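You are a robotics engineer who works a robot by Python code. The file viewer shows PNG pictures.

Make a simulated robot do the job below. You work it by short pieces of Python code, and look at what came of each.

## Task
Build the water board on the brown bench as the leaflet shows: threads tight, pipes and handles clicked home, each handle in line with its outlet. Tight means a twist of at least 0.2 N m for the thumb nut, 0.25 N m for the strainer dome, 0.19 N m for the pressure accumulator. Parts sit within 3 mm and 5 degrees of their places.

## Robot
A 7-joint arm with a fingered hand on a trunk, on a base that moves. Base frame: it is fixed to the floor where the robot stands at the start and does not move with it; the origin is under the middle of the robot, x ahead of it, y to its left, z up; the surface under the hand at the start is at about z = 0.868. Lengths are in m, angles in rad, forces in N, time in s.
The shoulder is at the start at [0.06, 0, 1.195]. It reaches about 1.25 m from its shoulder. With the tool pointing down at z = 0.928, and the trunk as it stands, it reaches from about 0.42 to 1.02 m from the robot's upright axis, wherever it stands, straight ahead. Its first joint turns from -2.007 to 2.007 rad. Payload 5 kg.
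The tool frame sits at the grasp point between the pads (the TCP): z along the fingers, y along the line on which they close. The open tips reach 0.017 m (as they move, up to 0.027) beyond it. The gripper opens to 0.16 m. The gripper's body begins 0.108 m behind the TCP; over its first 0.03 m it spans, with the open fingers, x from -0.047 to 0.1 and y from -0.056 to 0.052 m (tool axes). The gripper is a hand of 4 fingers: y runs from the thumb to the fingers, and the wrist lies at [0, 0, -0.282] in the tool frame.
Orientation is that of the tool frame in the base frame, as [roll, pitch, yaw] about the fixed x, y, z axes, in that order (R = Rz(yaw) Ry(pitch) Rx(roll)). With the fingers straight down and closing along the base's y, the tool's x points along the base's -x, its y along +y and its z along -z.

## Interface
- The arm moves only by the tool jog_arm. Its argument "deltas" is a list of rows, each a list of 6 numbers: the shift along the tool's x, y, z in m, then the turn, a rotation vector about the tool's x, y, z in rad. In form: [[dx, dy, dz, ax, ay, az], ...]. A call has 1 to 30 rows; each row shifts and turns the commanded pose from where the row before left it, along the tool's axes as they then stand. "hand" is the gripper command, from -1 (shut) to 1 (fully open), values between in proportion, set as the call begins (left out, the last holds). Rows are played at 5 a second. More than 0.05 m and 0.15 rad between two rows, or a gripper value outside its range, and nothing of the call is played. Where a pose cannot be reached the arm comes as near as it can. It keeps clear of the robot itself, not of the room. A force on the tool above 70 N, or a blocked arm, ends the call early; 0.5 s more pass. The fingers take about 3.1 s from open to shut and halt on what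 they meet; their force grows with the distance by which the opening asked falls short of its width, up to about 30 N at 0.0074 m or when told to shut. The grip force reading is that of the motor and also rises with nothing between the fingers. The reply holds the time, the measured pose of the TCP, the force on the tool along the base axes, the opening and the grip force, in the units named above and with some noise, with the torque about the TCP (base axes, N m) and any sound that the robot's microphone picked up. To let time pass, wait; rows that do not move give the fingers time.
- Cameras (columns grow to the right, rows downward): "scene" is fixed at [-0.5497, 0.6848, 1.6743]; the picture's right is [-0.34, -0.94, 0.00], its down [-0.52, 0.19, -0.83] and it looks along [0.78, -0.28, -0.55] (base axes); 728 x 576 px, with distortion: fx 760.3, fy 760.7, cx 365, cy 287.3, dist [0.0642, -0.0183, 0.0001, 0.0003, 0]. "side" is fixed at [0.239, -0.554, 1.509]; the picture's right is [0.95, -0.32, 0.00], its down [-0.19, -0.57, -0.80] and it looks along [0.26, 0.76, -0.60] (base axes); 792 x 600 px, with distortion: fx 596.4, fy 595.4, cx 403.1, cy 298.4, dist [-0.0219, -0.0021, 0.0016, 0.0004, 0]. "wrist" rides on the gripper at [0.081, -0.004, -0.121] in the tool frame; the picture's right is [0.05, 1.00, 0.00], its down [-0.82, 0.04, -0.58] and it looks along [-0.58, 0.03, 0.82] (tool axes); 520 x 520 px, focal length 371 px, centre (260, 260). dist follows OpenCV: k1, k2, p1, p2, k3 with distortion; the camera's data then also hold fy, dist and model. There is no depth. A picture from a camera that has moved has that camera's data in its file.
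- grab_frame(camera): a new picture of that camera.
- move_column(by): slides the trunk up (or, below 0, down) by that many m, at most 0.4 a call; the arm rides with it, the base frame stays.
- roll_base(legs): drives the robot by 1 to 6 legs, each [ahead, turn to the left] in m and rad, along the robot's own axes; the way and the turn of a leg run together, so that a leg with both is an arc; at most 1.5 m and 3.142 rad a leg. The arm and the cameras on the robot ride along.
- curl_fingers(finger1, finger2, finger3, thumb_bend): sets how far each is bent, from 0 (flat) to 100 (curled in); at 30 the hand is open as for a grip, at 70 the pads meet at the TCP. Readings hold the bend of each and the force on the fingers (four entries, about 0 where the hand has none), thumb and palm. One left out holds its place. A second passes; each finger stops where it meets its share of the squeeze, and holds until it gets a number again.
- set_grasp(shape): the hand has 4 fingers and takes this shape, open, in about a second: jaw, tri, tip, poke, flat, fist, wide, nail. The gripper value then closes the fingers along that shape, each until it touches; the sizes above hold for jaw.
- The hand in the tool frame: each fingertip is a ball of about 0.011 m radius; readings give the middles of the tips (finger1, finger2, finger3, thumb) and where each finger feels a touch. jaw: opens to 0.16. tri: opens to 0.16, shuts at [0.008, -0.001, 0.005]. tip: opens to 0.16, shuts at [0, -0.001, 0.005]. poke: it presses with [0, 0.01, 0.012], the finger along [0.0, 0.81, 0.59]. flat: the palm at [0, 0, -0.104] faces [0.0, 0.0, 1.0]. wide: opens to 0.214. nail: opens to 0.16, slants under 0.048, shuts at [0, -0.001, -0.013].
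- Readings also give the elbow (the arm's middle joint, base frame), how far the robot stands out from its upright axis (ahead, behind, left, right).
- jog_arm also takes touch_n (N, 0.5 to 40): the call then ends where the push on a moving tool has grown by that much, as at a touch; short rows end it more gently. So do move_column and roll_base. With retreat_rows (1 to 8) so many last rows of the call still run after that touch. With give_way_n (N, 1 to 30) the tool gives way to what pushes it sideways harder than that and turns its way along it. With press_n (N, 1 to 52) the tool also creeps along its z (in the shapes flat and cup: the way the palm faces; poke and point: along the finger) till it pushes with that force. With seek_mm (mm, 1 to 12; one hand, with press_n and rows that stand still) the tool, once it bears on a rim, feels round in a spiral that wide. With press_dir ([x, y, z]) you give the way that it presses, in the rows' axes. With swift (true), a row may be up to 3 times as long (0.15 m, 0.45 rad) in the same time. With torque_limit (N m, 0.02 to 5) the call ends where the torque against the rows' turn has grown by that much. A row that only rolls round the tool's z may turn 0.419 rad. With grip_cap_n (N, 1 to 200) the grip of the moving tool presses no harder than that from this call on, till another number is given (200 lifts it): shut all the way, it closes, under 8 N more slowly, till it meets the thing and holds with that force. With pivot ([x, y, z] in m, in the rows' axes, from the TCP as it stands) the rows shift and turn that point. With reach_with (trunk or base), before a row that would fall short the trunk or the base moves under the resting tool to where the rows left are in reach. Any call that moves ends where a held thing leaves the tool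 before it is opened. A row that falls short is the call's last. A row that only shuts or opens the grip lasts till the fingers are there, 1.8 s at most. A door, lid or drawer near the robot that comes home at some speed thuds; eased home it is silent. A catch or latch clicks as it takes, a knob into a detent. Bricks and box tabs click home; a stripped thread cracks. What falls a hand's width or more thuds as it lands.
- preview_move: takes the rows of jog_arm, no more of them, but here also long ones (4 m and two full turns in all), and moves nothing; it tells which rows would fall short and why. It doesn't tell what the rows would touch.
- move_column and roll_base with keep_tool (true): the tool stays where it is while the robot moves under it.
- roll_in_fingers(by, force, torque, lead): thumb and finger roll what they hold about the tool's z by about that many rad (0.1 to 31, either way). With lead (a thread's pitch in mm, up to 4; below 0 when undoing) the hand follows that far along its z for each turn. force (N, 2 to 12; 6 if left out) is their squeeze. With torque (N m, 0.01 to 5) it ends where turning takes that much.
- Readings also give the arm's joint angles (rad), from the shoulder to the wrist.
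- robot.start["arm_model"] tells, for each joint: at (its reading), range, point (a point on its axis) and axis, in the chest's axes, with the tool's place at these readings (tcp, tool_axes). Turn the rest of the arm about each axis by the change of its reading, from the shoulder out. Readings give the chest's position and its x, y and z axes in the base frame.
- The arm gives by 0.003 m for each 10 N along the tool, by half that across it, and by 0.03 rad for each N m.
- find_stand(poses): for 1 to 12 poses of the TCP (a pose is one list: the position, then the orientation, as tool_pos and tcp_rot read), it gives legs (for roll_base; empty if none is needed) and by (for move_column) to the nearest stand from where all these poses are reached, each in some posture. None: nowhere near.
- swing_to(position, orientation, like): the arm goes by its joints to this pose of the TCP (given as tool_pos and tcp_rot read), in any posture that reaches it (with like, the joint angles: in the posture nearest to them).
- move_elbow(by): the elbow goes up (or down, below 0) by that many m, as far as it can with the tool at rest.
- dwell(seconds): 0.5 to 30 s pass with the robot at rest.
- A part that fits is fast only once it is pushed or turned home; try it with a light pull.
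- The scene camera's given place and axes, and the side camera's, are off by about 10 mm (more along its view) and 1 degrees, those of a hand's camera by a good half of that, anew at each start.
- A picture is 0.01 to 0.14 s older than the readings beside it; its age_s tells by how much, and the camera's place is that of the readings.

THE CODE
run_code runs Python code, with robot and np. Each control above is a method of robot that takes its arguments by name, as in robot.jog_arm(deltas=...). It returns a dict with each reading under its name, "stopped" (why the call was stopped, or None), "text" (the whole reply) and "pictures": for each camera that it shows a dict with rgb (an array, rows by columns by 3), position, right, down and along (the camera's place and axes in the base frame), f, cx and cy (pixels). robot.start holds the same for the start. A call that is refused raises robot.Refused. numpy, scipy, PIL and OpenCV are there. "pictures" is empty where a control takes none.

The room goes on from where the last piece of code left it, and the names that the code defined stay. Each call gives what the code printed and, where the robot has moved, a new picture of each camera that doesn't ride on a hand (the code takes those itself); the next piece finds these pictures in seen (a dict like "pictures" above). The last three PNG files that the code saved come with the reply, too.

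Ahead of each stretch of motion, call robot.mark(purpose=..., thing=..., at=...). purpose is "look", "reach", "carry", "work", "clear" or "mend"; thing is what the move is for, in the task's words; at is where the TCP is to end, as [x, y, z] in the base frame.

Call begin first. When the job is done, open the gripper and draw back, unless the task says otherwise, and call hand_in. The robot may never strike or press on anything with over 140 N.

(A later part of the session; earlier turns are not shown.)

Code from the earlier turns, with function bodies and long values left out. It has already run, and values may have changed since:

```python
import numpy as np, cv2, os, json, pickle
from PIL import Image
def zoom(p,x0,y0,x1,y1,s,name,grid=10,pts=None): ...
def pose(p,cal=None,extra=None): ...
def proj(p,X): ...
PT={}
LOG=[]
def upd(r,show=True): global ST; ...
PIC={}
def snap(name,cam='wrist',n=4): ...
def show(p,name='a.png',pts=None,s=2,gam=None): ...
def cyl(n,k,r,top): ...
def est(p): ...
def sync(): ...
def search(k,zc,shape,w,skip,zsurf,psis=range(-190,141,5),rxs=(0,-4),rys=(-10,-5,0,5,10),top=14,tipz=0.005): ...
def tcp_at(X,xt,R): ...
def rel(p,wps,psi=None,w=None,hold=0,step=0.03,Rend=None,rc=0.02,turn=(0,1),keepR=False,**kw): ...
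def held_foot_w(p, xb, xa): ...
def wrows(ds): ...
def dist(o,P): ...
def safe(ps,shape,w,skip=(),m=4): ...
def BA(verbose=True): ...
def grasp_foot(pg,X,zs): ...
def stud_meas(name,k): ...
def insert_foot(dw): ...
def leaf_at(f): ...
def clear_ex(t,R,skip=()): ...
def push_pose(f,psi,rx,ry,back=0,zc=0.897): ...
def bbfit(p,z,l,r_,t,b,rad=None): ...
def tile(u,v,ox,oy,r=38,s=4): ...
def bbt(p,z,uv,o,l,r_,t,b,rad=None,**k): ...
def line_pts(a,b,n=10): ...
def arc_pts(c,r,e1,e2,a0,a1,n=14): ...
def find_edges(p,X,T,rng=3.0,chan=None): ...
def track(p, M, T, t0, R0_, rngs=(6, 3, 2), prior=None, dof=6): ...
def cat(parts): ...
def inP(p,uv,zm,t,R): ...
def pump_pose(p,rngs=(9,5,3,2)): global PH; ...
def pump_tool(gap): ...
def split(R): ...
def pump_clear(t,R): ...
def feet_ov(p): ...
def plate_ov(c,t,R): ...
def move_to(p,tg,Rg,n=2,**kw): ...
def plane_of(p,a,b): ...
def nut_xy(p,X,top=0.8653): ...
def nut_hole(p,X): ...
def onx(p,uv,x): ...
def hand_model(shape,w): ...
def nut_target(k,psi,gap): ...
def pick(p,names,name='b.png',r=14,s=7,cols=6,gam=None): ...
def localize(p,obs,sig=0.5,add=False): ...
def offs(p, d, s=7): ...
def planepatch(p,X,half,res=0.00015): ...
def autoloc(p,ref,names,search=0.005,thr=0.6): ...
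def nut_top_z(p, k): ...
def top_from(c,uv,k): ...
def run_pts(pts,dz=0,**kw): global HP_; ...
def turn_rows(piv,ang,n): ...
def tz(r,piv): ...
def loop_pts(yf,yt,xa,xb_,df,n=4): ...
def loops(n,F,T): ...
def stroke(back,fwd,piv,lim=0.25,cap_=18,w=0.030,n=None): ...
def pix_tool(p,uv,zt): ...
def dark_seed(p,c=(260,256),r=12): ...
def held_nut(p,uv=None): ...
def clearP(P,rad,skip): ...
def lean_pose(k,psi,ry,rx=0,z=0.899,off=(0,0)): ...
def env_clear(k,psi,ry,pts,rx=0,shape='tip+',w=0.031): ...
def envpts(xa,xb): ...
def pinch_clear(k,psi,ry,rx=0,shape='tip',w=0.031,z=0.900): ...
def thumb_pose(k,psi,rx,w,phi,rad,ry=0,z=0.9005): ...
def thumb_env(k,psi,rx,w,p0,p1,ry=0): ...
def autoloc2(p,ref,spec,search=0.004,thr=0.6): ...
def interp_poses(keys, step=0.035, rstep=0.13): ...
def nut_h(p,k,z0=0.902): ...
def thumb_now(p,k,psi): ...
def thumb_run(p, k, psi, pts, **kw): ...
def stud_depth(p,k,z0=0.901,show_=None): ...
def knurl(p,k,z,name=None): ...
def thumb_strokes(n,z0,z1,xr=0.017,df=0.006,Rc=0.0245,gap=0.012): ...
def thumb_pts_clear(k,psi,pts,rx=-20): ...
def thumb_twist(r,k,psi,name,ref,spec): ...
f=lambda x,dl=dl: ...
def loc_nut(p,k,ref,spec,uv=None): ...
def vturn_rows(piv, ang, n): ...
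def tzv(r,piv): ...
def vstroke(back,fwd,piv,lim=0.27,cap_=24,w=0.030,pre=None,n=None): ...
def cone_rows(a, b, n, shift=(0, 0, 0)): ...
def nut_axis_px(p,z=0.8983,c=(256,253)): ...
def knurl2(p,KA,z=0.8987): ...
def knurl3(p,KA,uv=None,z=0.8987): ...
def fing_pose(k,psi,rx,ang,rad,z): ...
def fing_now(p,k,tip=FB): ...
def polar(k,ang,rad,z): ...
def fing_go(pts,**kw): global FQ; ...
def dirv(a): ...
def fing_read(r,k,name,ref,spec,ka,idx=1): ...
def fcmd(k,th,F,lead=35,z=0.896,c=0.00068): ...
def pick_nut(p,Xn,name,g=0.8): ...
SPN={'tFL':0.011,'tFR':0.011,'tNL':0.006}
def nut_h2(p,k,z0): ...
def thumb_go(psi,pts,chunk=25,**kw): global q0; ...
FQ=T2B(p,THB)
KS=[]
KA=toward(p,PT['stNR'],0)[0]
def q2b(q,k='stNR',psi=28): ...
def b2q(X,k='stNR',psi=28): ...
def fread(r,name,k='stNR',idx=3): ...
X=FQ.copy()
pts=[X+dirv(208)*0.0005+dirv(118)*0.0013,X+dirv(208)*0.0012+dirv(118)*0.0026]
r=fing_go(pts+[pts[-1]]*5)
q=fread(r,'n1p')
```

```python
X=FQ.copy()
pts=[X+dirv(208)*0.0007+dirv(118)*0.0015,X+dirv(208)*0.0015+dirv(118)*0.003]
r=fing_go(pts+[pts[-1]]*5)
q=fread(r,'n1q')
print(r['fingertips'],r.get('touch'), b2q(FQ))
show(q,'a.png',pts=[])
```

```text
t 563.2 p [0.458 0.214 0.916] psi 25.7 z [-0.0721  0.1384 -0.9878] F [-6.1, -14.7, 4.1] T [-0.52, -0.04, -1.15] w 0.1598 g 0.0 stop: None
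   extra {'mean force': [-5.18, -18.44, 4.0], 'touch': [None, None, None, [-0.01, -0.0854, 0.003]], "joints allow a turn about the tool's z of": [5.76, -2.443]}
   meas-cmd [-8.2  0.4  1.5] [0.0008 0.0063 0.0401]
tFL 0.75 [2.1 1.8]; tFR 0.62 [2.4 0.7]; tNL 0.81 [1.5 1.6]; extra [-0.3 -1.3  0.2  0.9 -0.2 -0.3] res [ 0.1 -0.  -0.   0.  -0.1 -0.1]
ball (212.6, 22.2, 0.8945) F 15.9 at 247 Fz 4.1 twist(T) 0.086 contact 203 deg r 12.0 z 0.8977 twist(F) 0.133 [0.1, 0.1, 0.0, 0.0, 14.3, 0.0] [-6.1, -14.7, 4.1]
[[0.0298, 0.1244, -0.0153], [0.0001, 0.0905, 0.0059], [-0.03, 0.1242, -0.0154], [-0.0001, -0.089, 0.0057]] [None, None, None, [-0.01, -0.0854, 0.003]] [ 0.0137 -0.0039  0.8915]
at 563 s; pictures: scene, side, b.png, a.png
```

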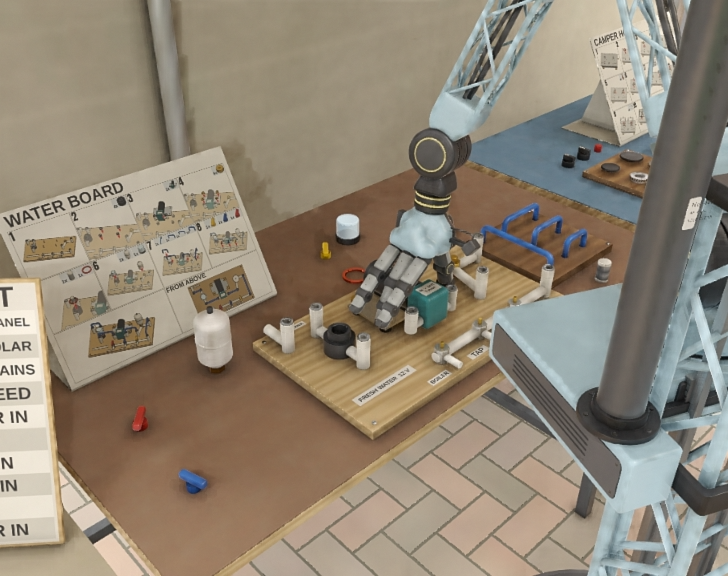

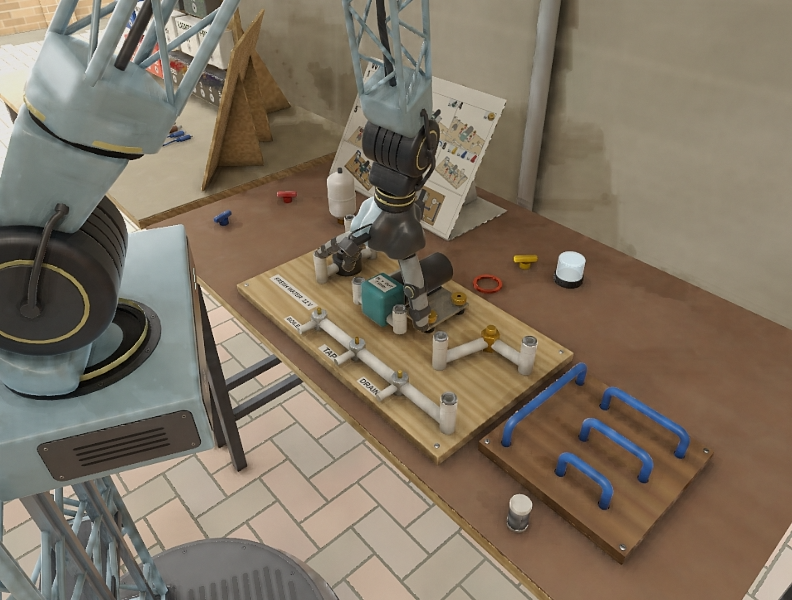

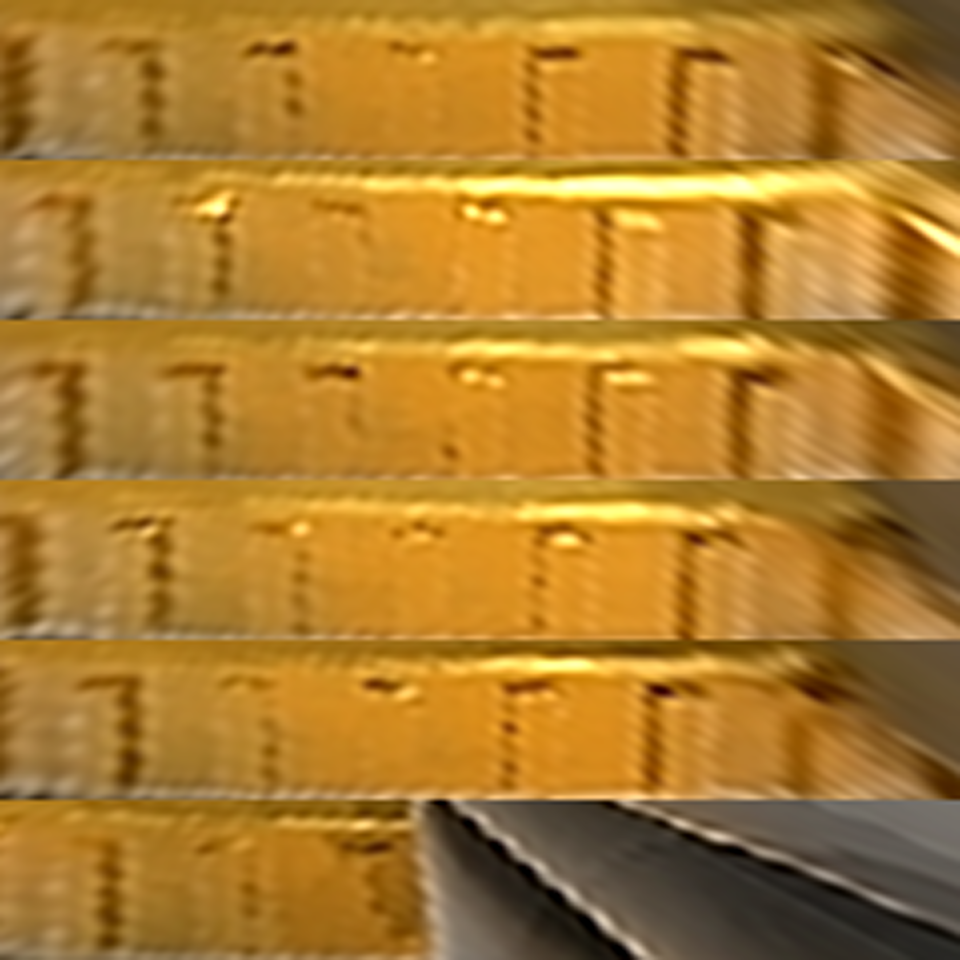

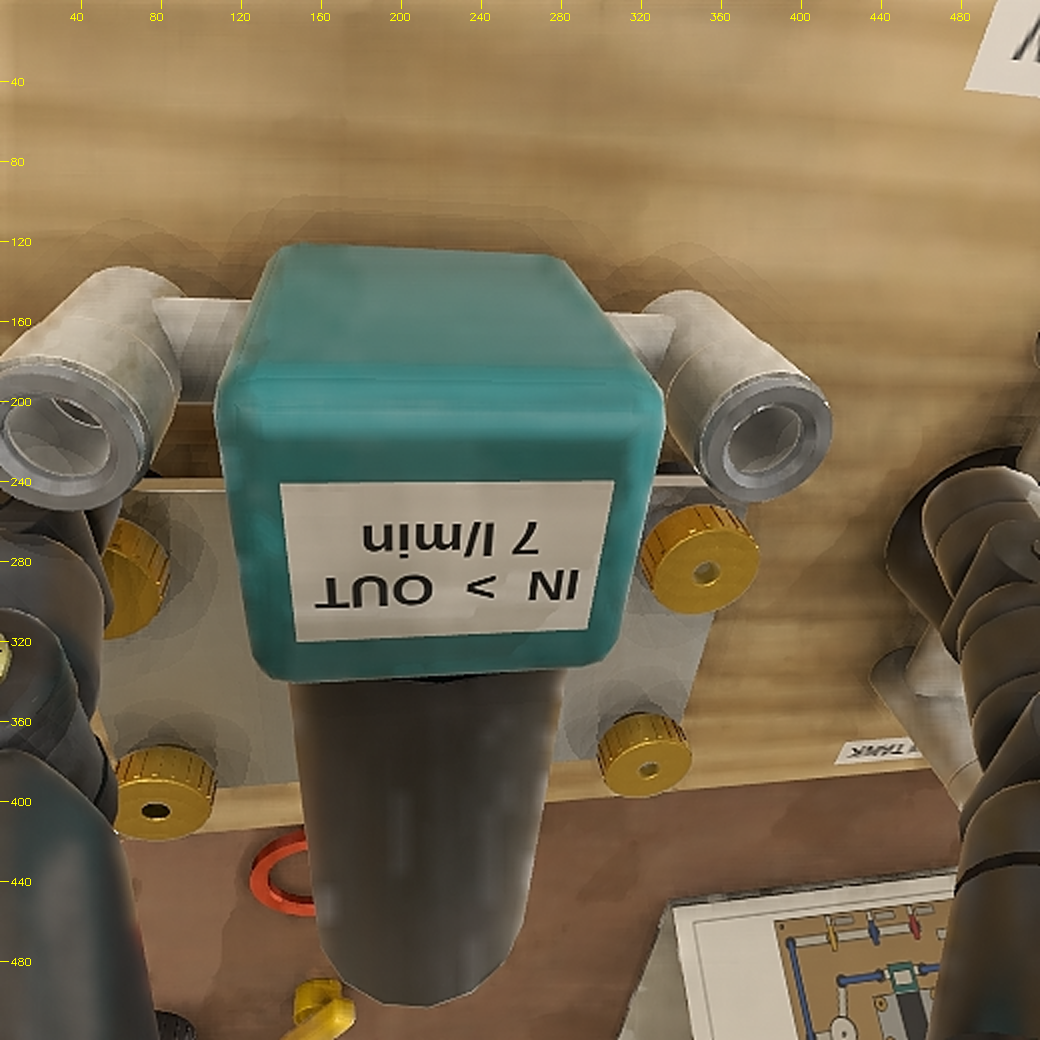

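```python
qs=[(0.022,-0.004,0.894),(0.027,-0.010,0.898),(0.024,-0.026,0.900),(0.008,-0.036,0.899),(0.0,-0.033,0.896),(0.0005,-0.025,0.895),(0.001,-0.018,0.8945),(0.002,-0.012,0.8935),(0.003,-0.007,0.892)]
pts=[q2b(s) for s in qs]
r=fing_go(pts+[pts[-1]]*4)
q=fread(r,'n1r')
print(r['fingertips'],r.get('touch'), b2q(FQ))
```

```text
t 566.3 p [0.4777 0.2135 0.9152] psi 28.2 z [-0.0675  0.1407 -0.9877] F [12.1, -20.5, 2.6] T [-0.49, -0.28, 0.16] w 0.16 g 0.1 stop: None
   extra {'mean force': [10.03, -13.7, 2.41], 'touch': [None, None, None, [-0.0006, -0.0899, 0.0013]], "joints allow a turn about the tool's z of": [5.76, -2.443]}
   meas-cmd [ 2.6 -2.5 -0.2] [ 0.0005 -0.0004 -0.0143]
tFL 0.88 [1.5 0. ]; tFR 0.91 [ 1.6 -1. ]; tNL 0.93 [1. 0.]; extra [ 0.8 -0.6  0.8  0.5  0.9 -1.1] res [-0.   0.   0.2  0.1 -0.1 -0.2]
ball (295.3, 20.3, 0.8963) F 23.8 at 301 Fz 2.6 twist(T) 0.111 contact 296 deg r 12.0 z 0.8981 twist(F) 0.022 [0.0, 0.0, 0.1, 0.1, 23.6, 0.1] [12.1, -20.5, 2.6]
[[0.0298, 0.1244, -0.0153], [0.0001, 0.0905, 0.0059], [-0.03, 0.1242, -0.0154], [0.0004, -0.0984, 0.0018]] [None, None, None, [-0.0006, -0.0899, 0.0013]] [ 0.003 -0.007  0.892]
at 566 s; pictures: scene, side, b.png
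```

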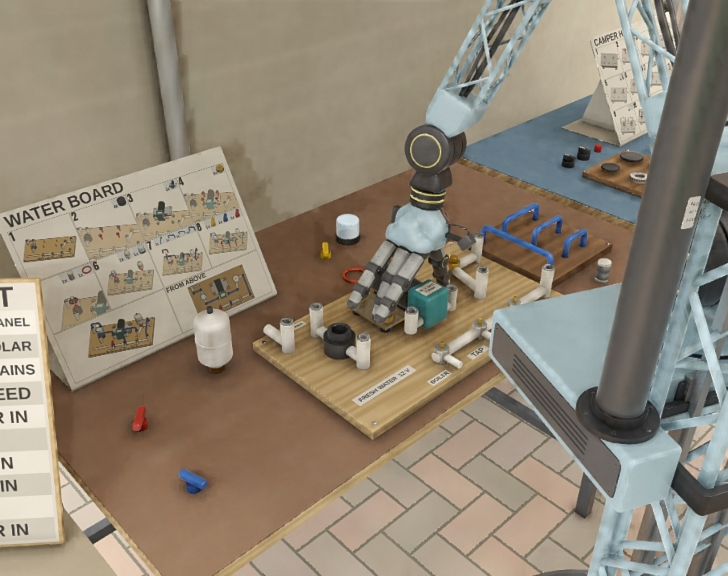

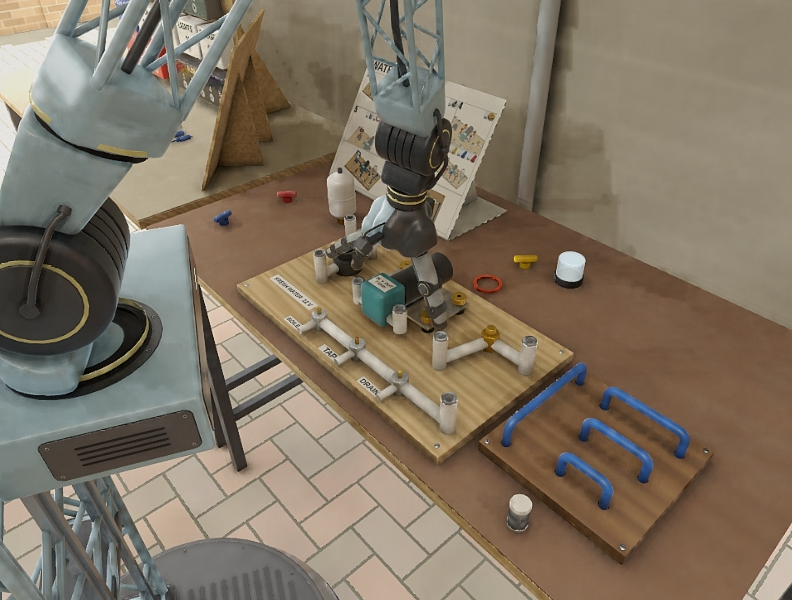

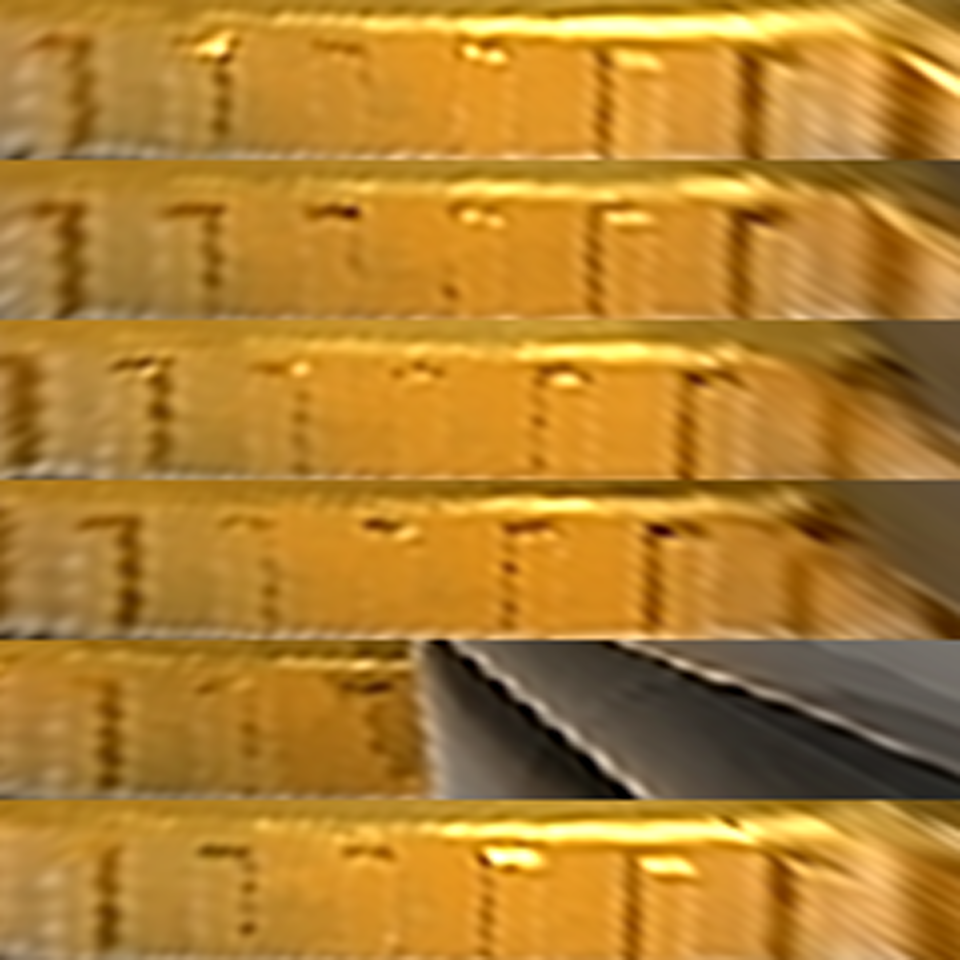

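```python
qs=[(0.0045,-0.005,0.8915),(0.007,-0.0035,0.891)]
pts=[q2b(s) for s in qs]
r=fing_go(pts+[pts[-1]]*4)
q=fread(r,'n1s')
print(r['fingertips'],r.get('touch'), b2q(FQ))
```

```text
t 567.7 p [0.4734 0.2116 0.9145] psi 27.0 z [-0.0631  0.1307 -0.9894] F [12.6, -29.6, 3.8] T [-0.78, -0.37, -0.35] w 0.16 g 0.0 stop: None
   extra {'mean force': [11.21, -28.37, 4.29], 'touch': [None, None, None, [-0.003, -0.0861, 0.0025]], "joints allow a turn about the tool's z of": [5.76, -2.443]}
   meas-cmd [ 2.8 -5.   0.2] [0.0115 0.0004 0.0107]
tFL 0.90 [ 1.6 -0.6]; tFR 0.87 [ 1.8 -1.6]; tNL 0.94 [ 1.  -0.6]; extra [ 1.3 -0.4  1.   0.5  1.3 -1.1] res [ 0.1 -0.1  0.2  0.1 -0.2 -0.1]
ball (271.9, 20.6, 0.8981) F 32.2 at 293 Fz 3.8 twist(T) 0.106 contact 263 deg r 10.3 z 0.8983 twist(F) 0.165 [0.1, 0.1, 0.0, 0.0, 30.9, 0.0] [12.6, -29.6, 3.8]
[[0.0298, 0.1244, -0.0153], [0.0001, 0.0905, 0.0059], [-0.03, 0.1242, -0.0154], [-0.0001, -0.0961, 0.0013]] [None, None, None, [-0.003, -0.0861, 0.0025]] [ 0.007  -0.0035  0.891 ]
at 568 s; pictures: scene, side, b.png
```

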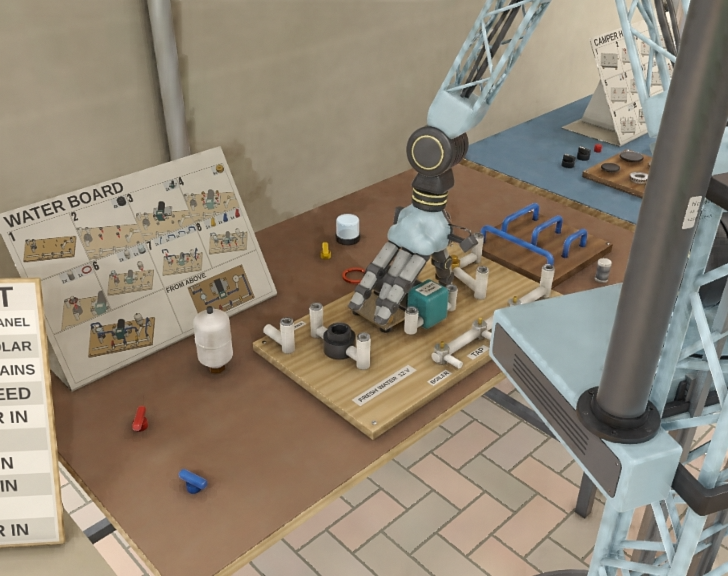

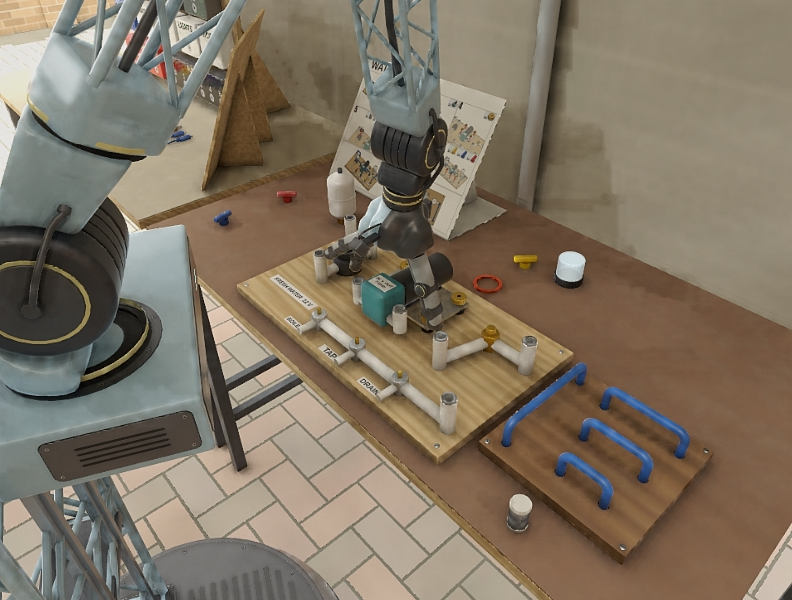

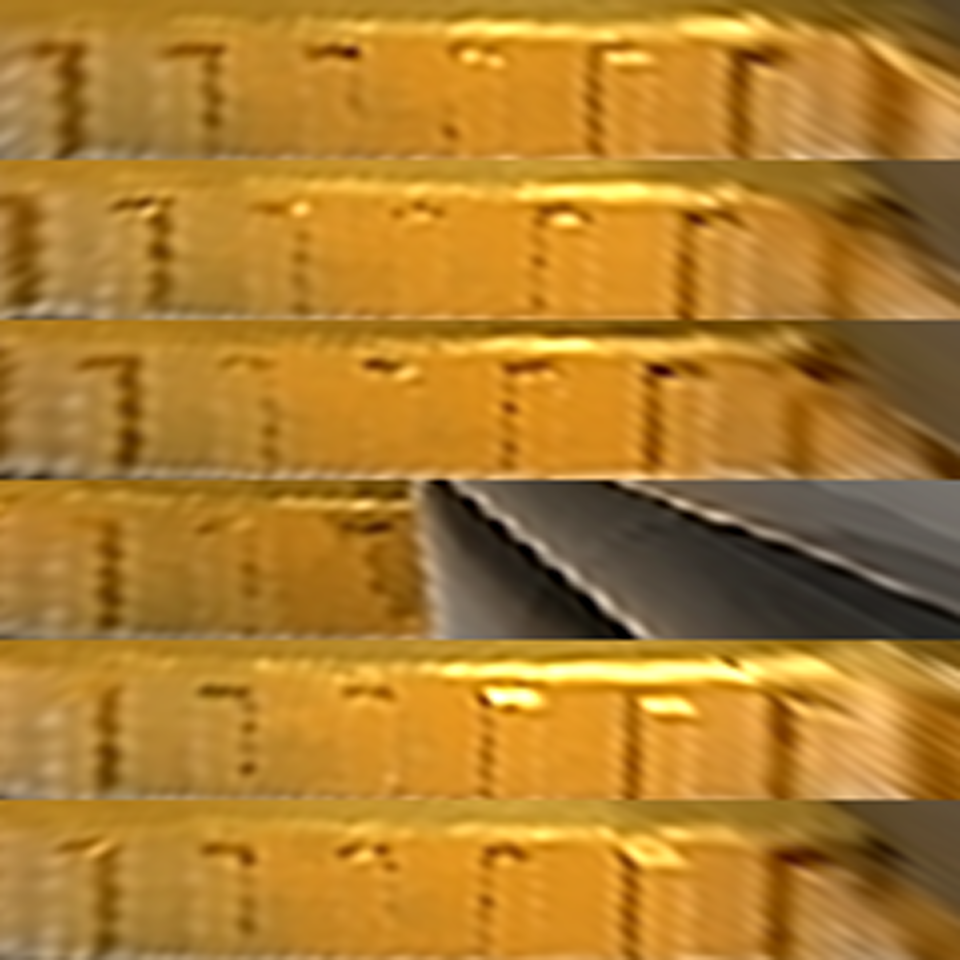

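```python
qs=[(0.0085,-0.001,0.8905),(0.0103,0.0015,0.890)]
pts=[q2b(s) for s in qs]
r=fing_go(pts+[pts[-1]]*3)
q=fread(r,'n1t')
print(r['fingertips'],r.get('touch'), b2q(FQ))
```

```text
t 568.8 p [0.4675 0.2137 0.9122] psi 26.8 z [-0.0623  0.1322 -0.9893] F [13.5, -33.0, 3.0] T [-0.79, -0.36, -0.45] w 0.16 g 0.0 stop: None
   extra {'mean force': [13.55, -34.33, 3.55], 'touch': [None, None, None, [-0.0037, -0.0886, 0.0024]], "joints allow a turn about the tool's z of": [5.76, -2.443]}
   meas-cmd [ 1.5 -4.5 -1.2] [ 0.0076 -0.0011  0.0108]
tFL 0.86 [0.7 0.4]; tFR 0.89 [ 0.9 -0.3]; tNL 0.95 [0.2 0.4]; extra [ 0.  -0.2  0.8  0.3  0.3 -0.5] res [ 0.2 -0.1  0.1 -0.  -0.2  0.1]
ball (260.8, 21.5, 0.8962) F 35.7 at 292 Fz 3.0 twist(T) 0.234 contact 247 deg r 11.7 z 0.8982 twist(F) 0.297 [0.1, 0.0, 0.1, 0.1, 34.3, 0.0] [13.5, -33.0, 3.0]
[[0.0298, 0.1244, -0.0153], [0.0001, 0.0905, 0.0059], [-0.03, 0.1242, -0.0154], [0.0001, -0.0986, 0.003]] [None, None, None, [-0.0037, -0.0886, 0.0024]] [0.0103 0.0015 0.89  ]
at 569 s; pictures: scene, side, b.png
```

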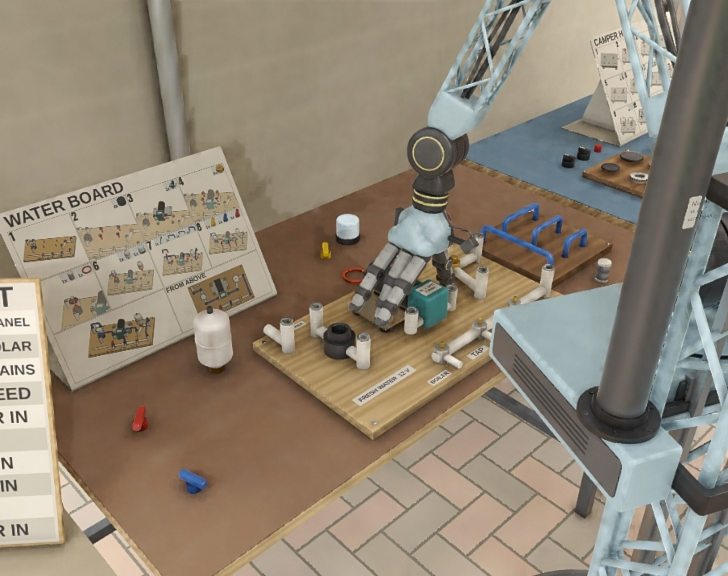

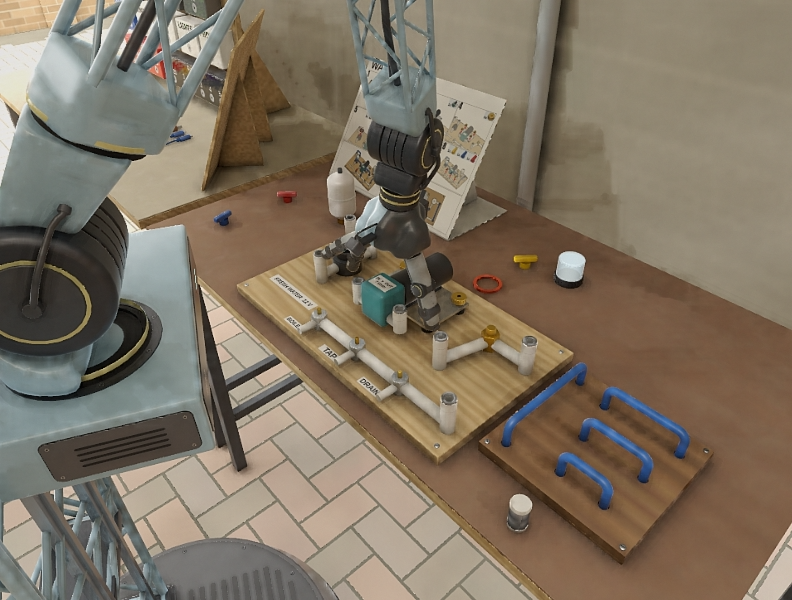

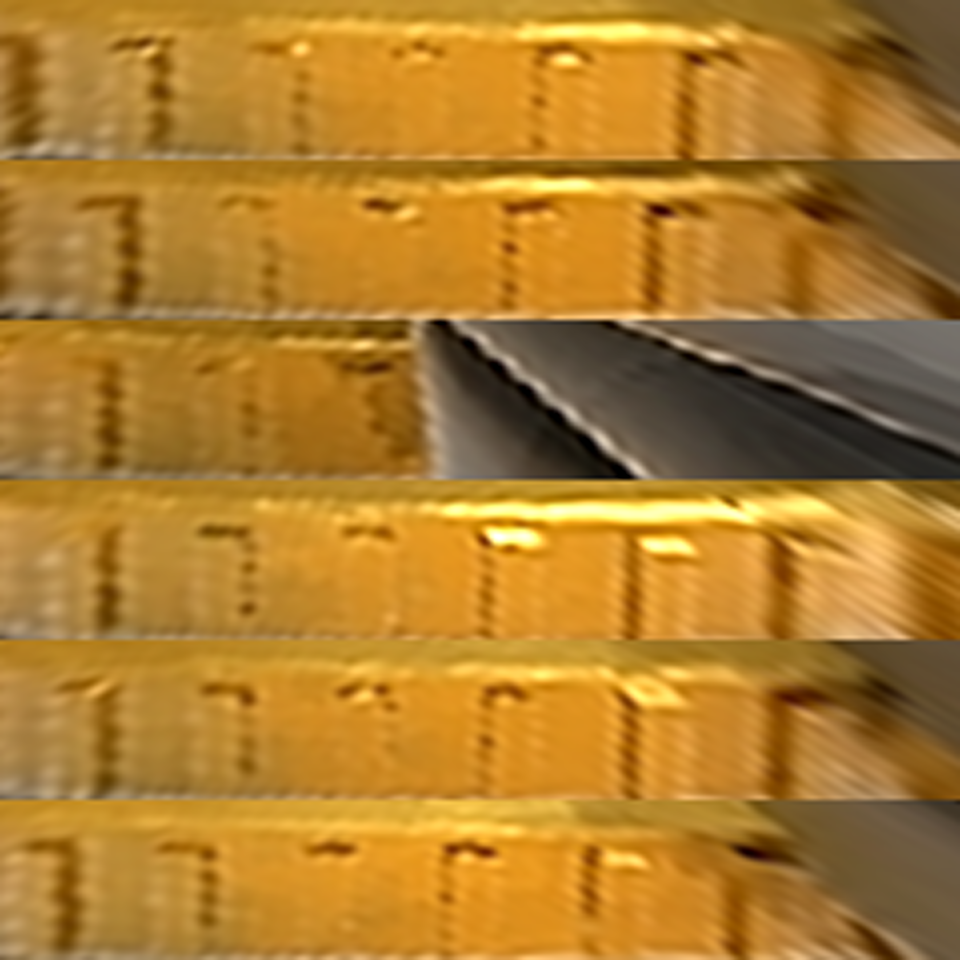

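```python
qs=[(0.0115,0.004,0.8898),(0.0125,0.0062,0.8895)]
pts=[q2b(s) for s in qs]
r=fing_go(pts+[pts[-1]]*3)
q=fread(r,'n1u')
print(r['fingertips'],r.get('touch'), b2q(FQ))
```

```text
t 570.3 p [0.4551 0.2311 0.9175] psi 27.7 z [-0.0647  0.1321 -0.9891] F [-9.5, 6.4, 17.0] T [-0.69, -0.22, -0.33] w 0.1589 g 0.0 stop: None
   extra {'mean force': [-6.69, 0.68, 17.19], 'touch': [None, None, None, [-0.0089, -0.0927, 0.0093]], "joints allow a turn about the tool's z of": [5.76, -2.443]}
   meas-cmd [-7.1 10.9  4.9] [ 0.0047  0.0014 -0.0067]
tFL 0.86 [0.9 0.6]; tFR 0.13 [-6.  6.]; tNL 0.91 [0.6 0.7]; extra [-0.2 -0.5  0.1  0.4  0.1 -0.4] res [ 0.2  0.  -0.2 -0.1]
ball (149.9, 27.3, 0.8968) F 11.5 at 146 Fz 17.0 twist(T) 0.074 contact 145 deg r 12.3 z 0.8940 twist(F) 0.003 [0.0, 0.1, 0.0, 0.1, 20.7, 0.0] [-9.5, 6.4, 17.0]
[[0.0298, 0.1244, -0.0153], [0.0001, 0.0905, 0.0059], [-0.03, 0.1242, -0.0154], [0.0006, -0.0803, 0.0082]] [None, None, None, [-0.0089, -0.0927, 0.0093]] [0.0125 0.0062 0.8895]
at 570 s; pictures: scene, side, b.png
```

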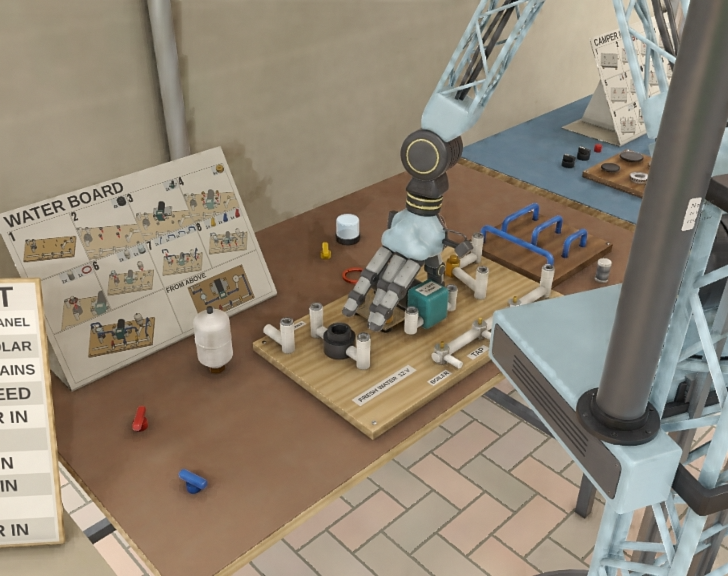

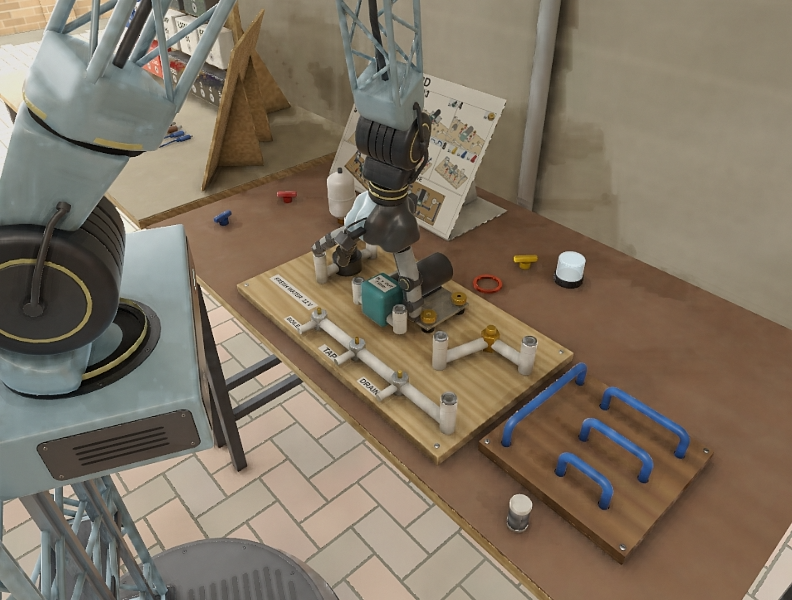

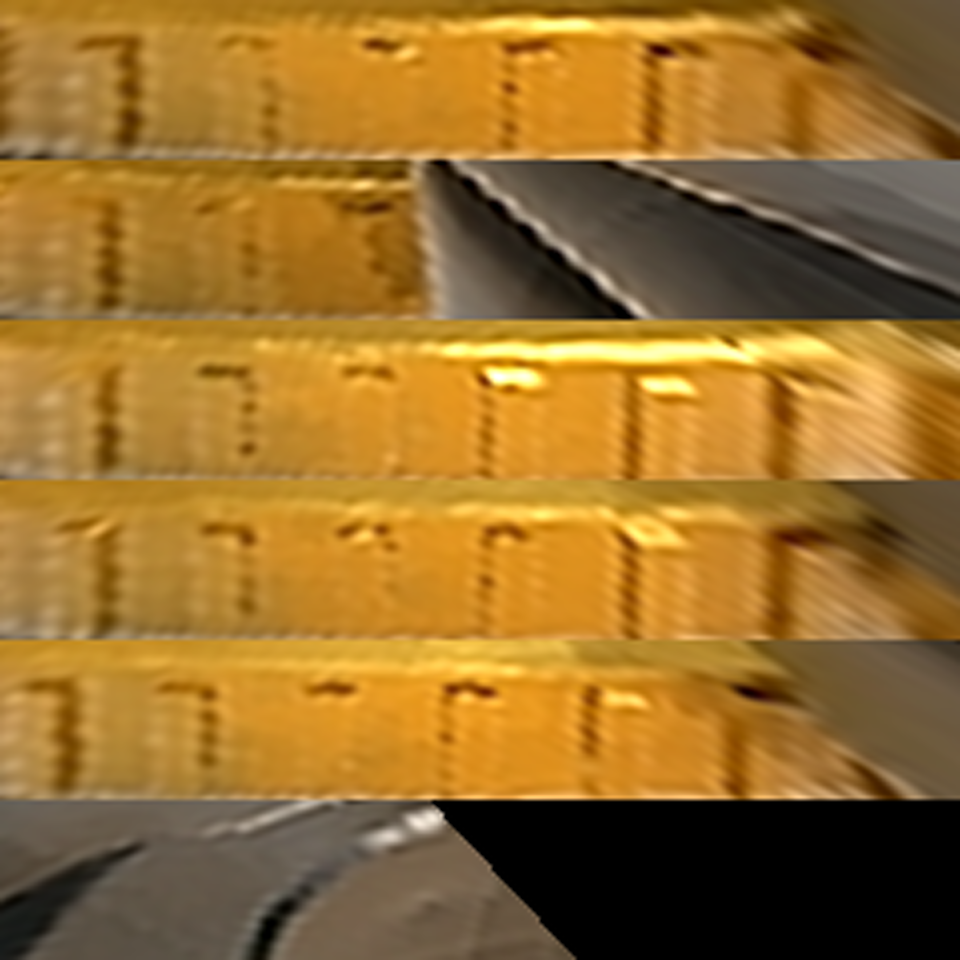

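```python
robot.mark(purpose='clear',thing='thumb nut',at=[0.475,0.205,0.975])
qs=[(0.0135,0.011,0.895),(0.0135,0.012,0.903),(0.013,0.008,0.915),(0.008,-0.004,0.933),(0.0,-0.02,0.95)]
pts=[q2b(s) for s in qs]
r=fing_go(pts+[pts[-1]]*1)
sync()
q=snap('n1v'); autoloc2(q,PIC['n1g'],SPN,search=0.006)
KS.append(knurl3(q,KA,tuple(proj(q,np.r_[PT['stNR'][:2],0.8987]))))
Image.fromarray(cv2.resize(np.vstack([KS[-4],KS[-3],KS[-1]]),None,fx=4,fy=4,interpolation=cv2.INTER_CUBIC)).save('b.png')
show(q,'a.png',pts=[])
cyl('stNR','stNR',13.5,899.5)
print([l.get('sound') for l in LOG[-14:]], [k for l in LOG[-14:] for k in l if 'sound' in k or 'heard' in k])
```

```text
t 572.0 p [0.4829 0.211  0.9706] psi 28.0 z [-0.077   0.1558 -0.9848] F [0.2, 0.3, -0.2] T [-0.01, -0.02, -0.03] w 0.16 g 0.0 stop: None
   extra {"joints allow a turn about the tool's z of": [5.76, -2.443]}
   meas-cmd [-0.9  5.4 -3.7] [-0.0235  0.0009 -0.0101]
tFL 0.87 [ 0.4 -0.3]; tFR 0.90 [ 0.9 -1.2]; tNL 0.92 [ 0.  -0.3]; extra [ 0.5 -0.1  1.4  0.1  0.9 -0.2] res [-0.   0.   0.4 -0.1 -0.2  0. ]
[None, None, None, None, None, None, None, None, None, None, None, None, None, None] []
at 572 s; pictures: scene, side, b.png, a.png
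```

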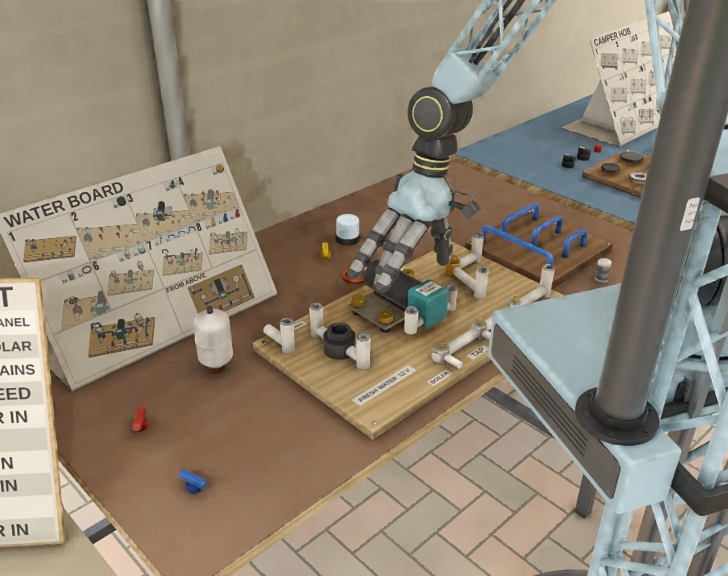

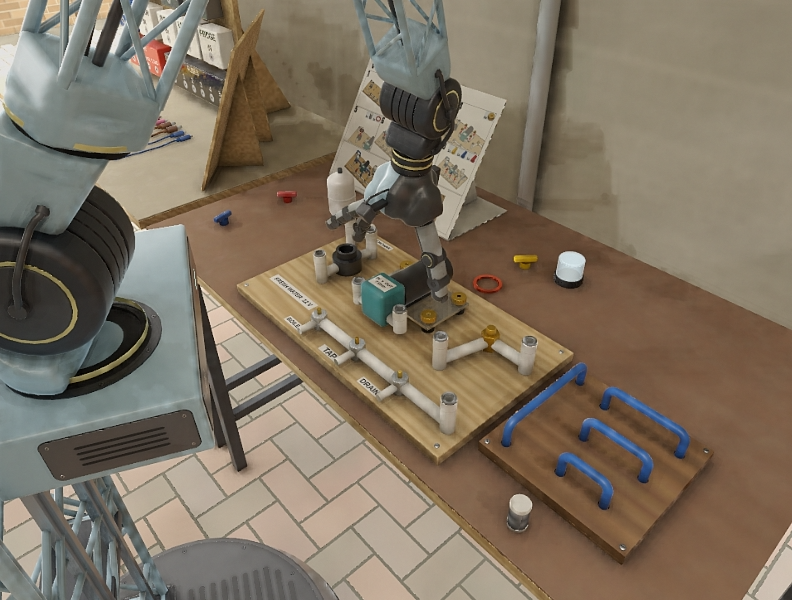

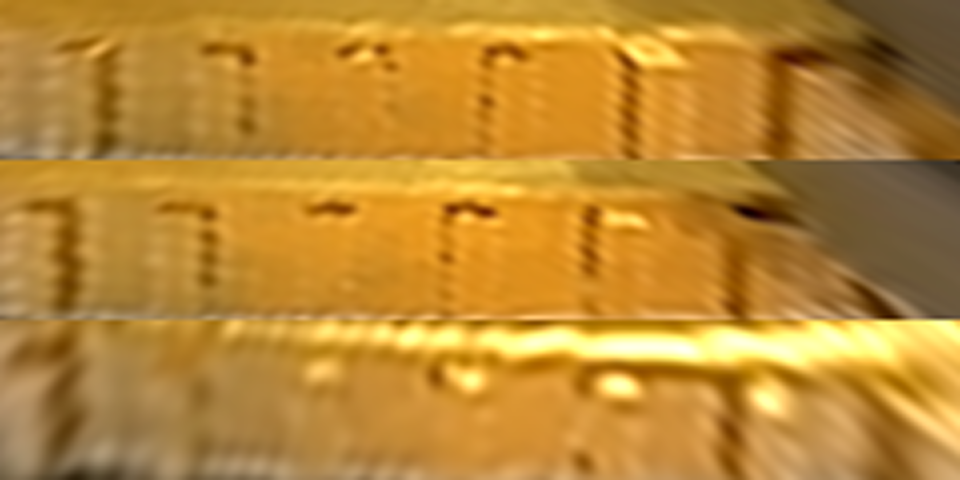

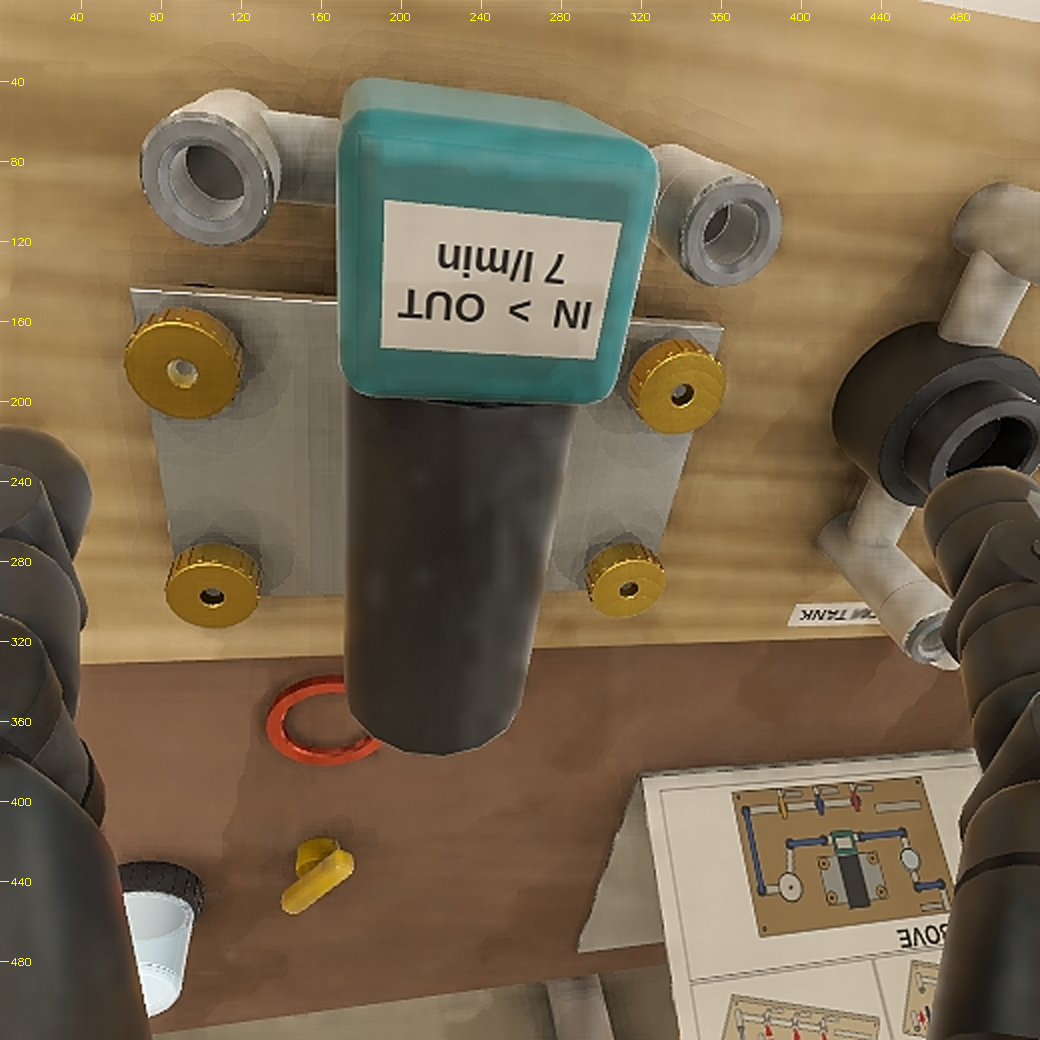

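```python
d=snap('d5','side',6); s=snap('s5','scene',6)
u=proj(d,PT['scr']); a=zoom(d,u[0]-30,u[1]-20,u[0]+30,u[1]+45,8,None)
u=proj(s,PT['scr']); b=zoom(s,u[0]-30,u[1]-20,u[0]+30,u[1]+45,8,None)
u=proj(d,PT['str']); c=zoom(d,u[0]-30,u[1]-25,u[0]+30,u[1]+40,8,None)
Image.fromarray(np.hstack([a[:512,:472],b[:512,:472],c[:512,:472]])).save('a.png')
zoom(s,0,170,280,390,4,'b.png',grid=0)
# which wrist pictures show the screen or the leaflet?
for k,p in PIC.items():
    if p['cam']!='wrist': continue
    C,R=pose(p)
    for n,X in (('scr',PT['scr']),):
        if (X-C)@R[:,2]>0.05:
            uv=proj(p,X)
            if 0<uv[0]<520 and 0<uv[1]<520: print(k,n,np.round(uv),round(np.linalg.norm(X-C),3))
```

```text
at 572 s; pictures: a.png, b.png
```

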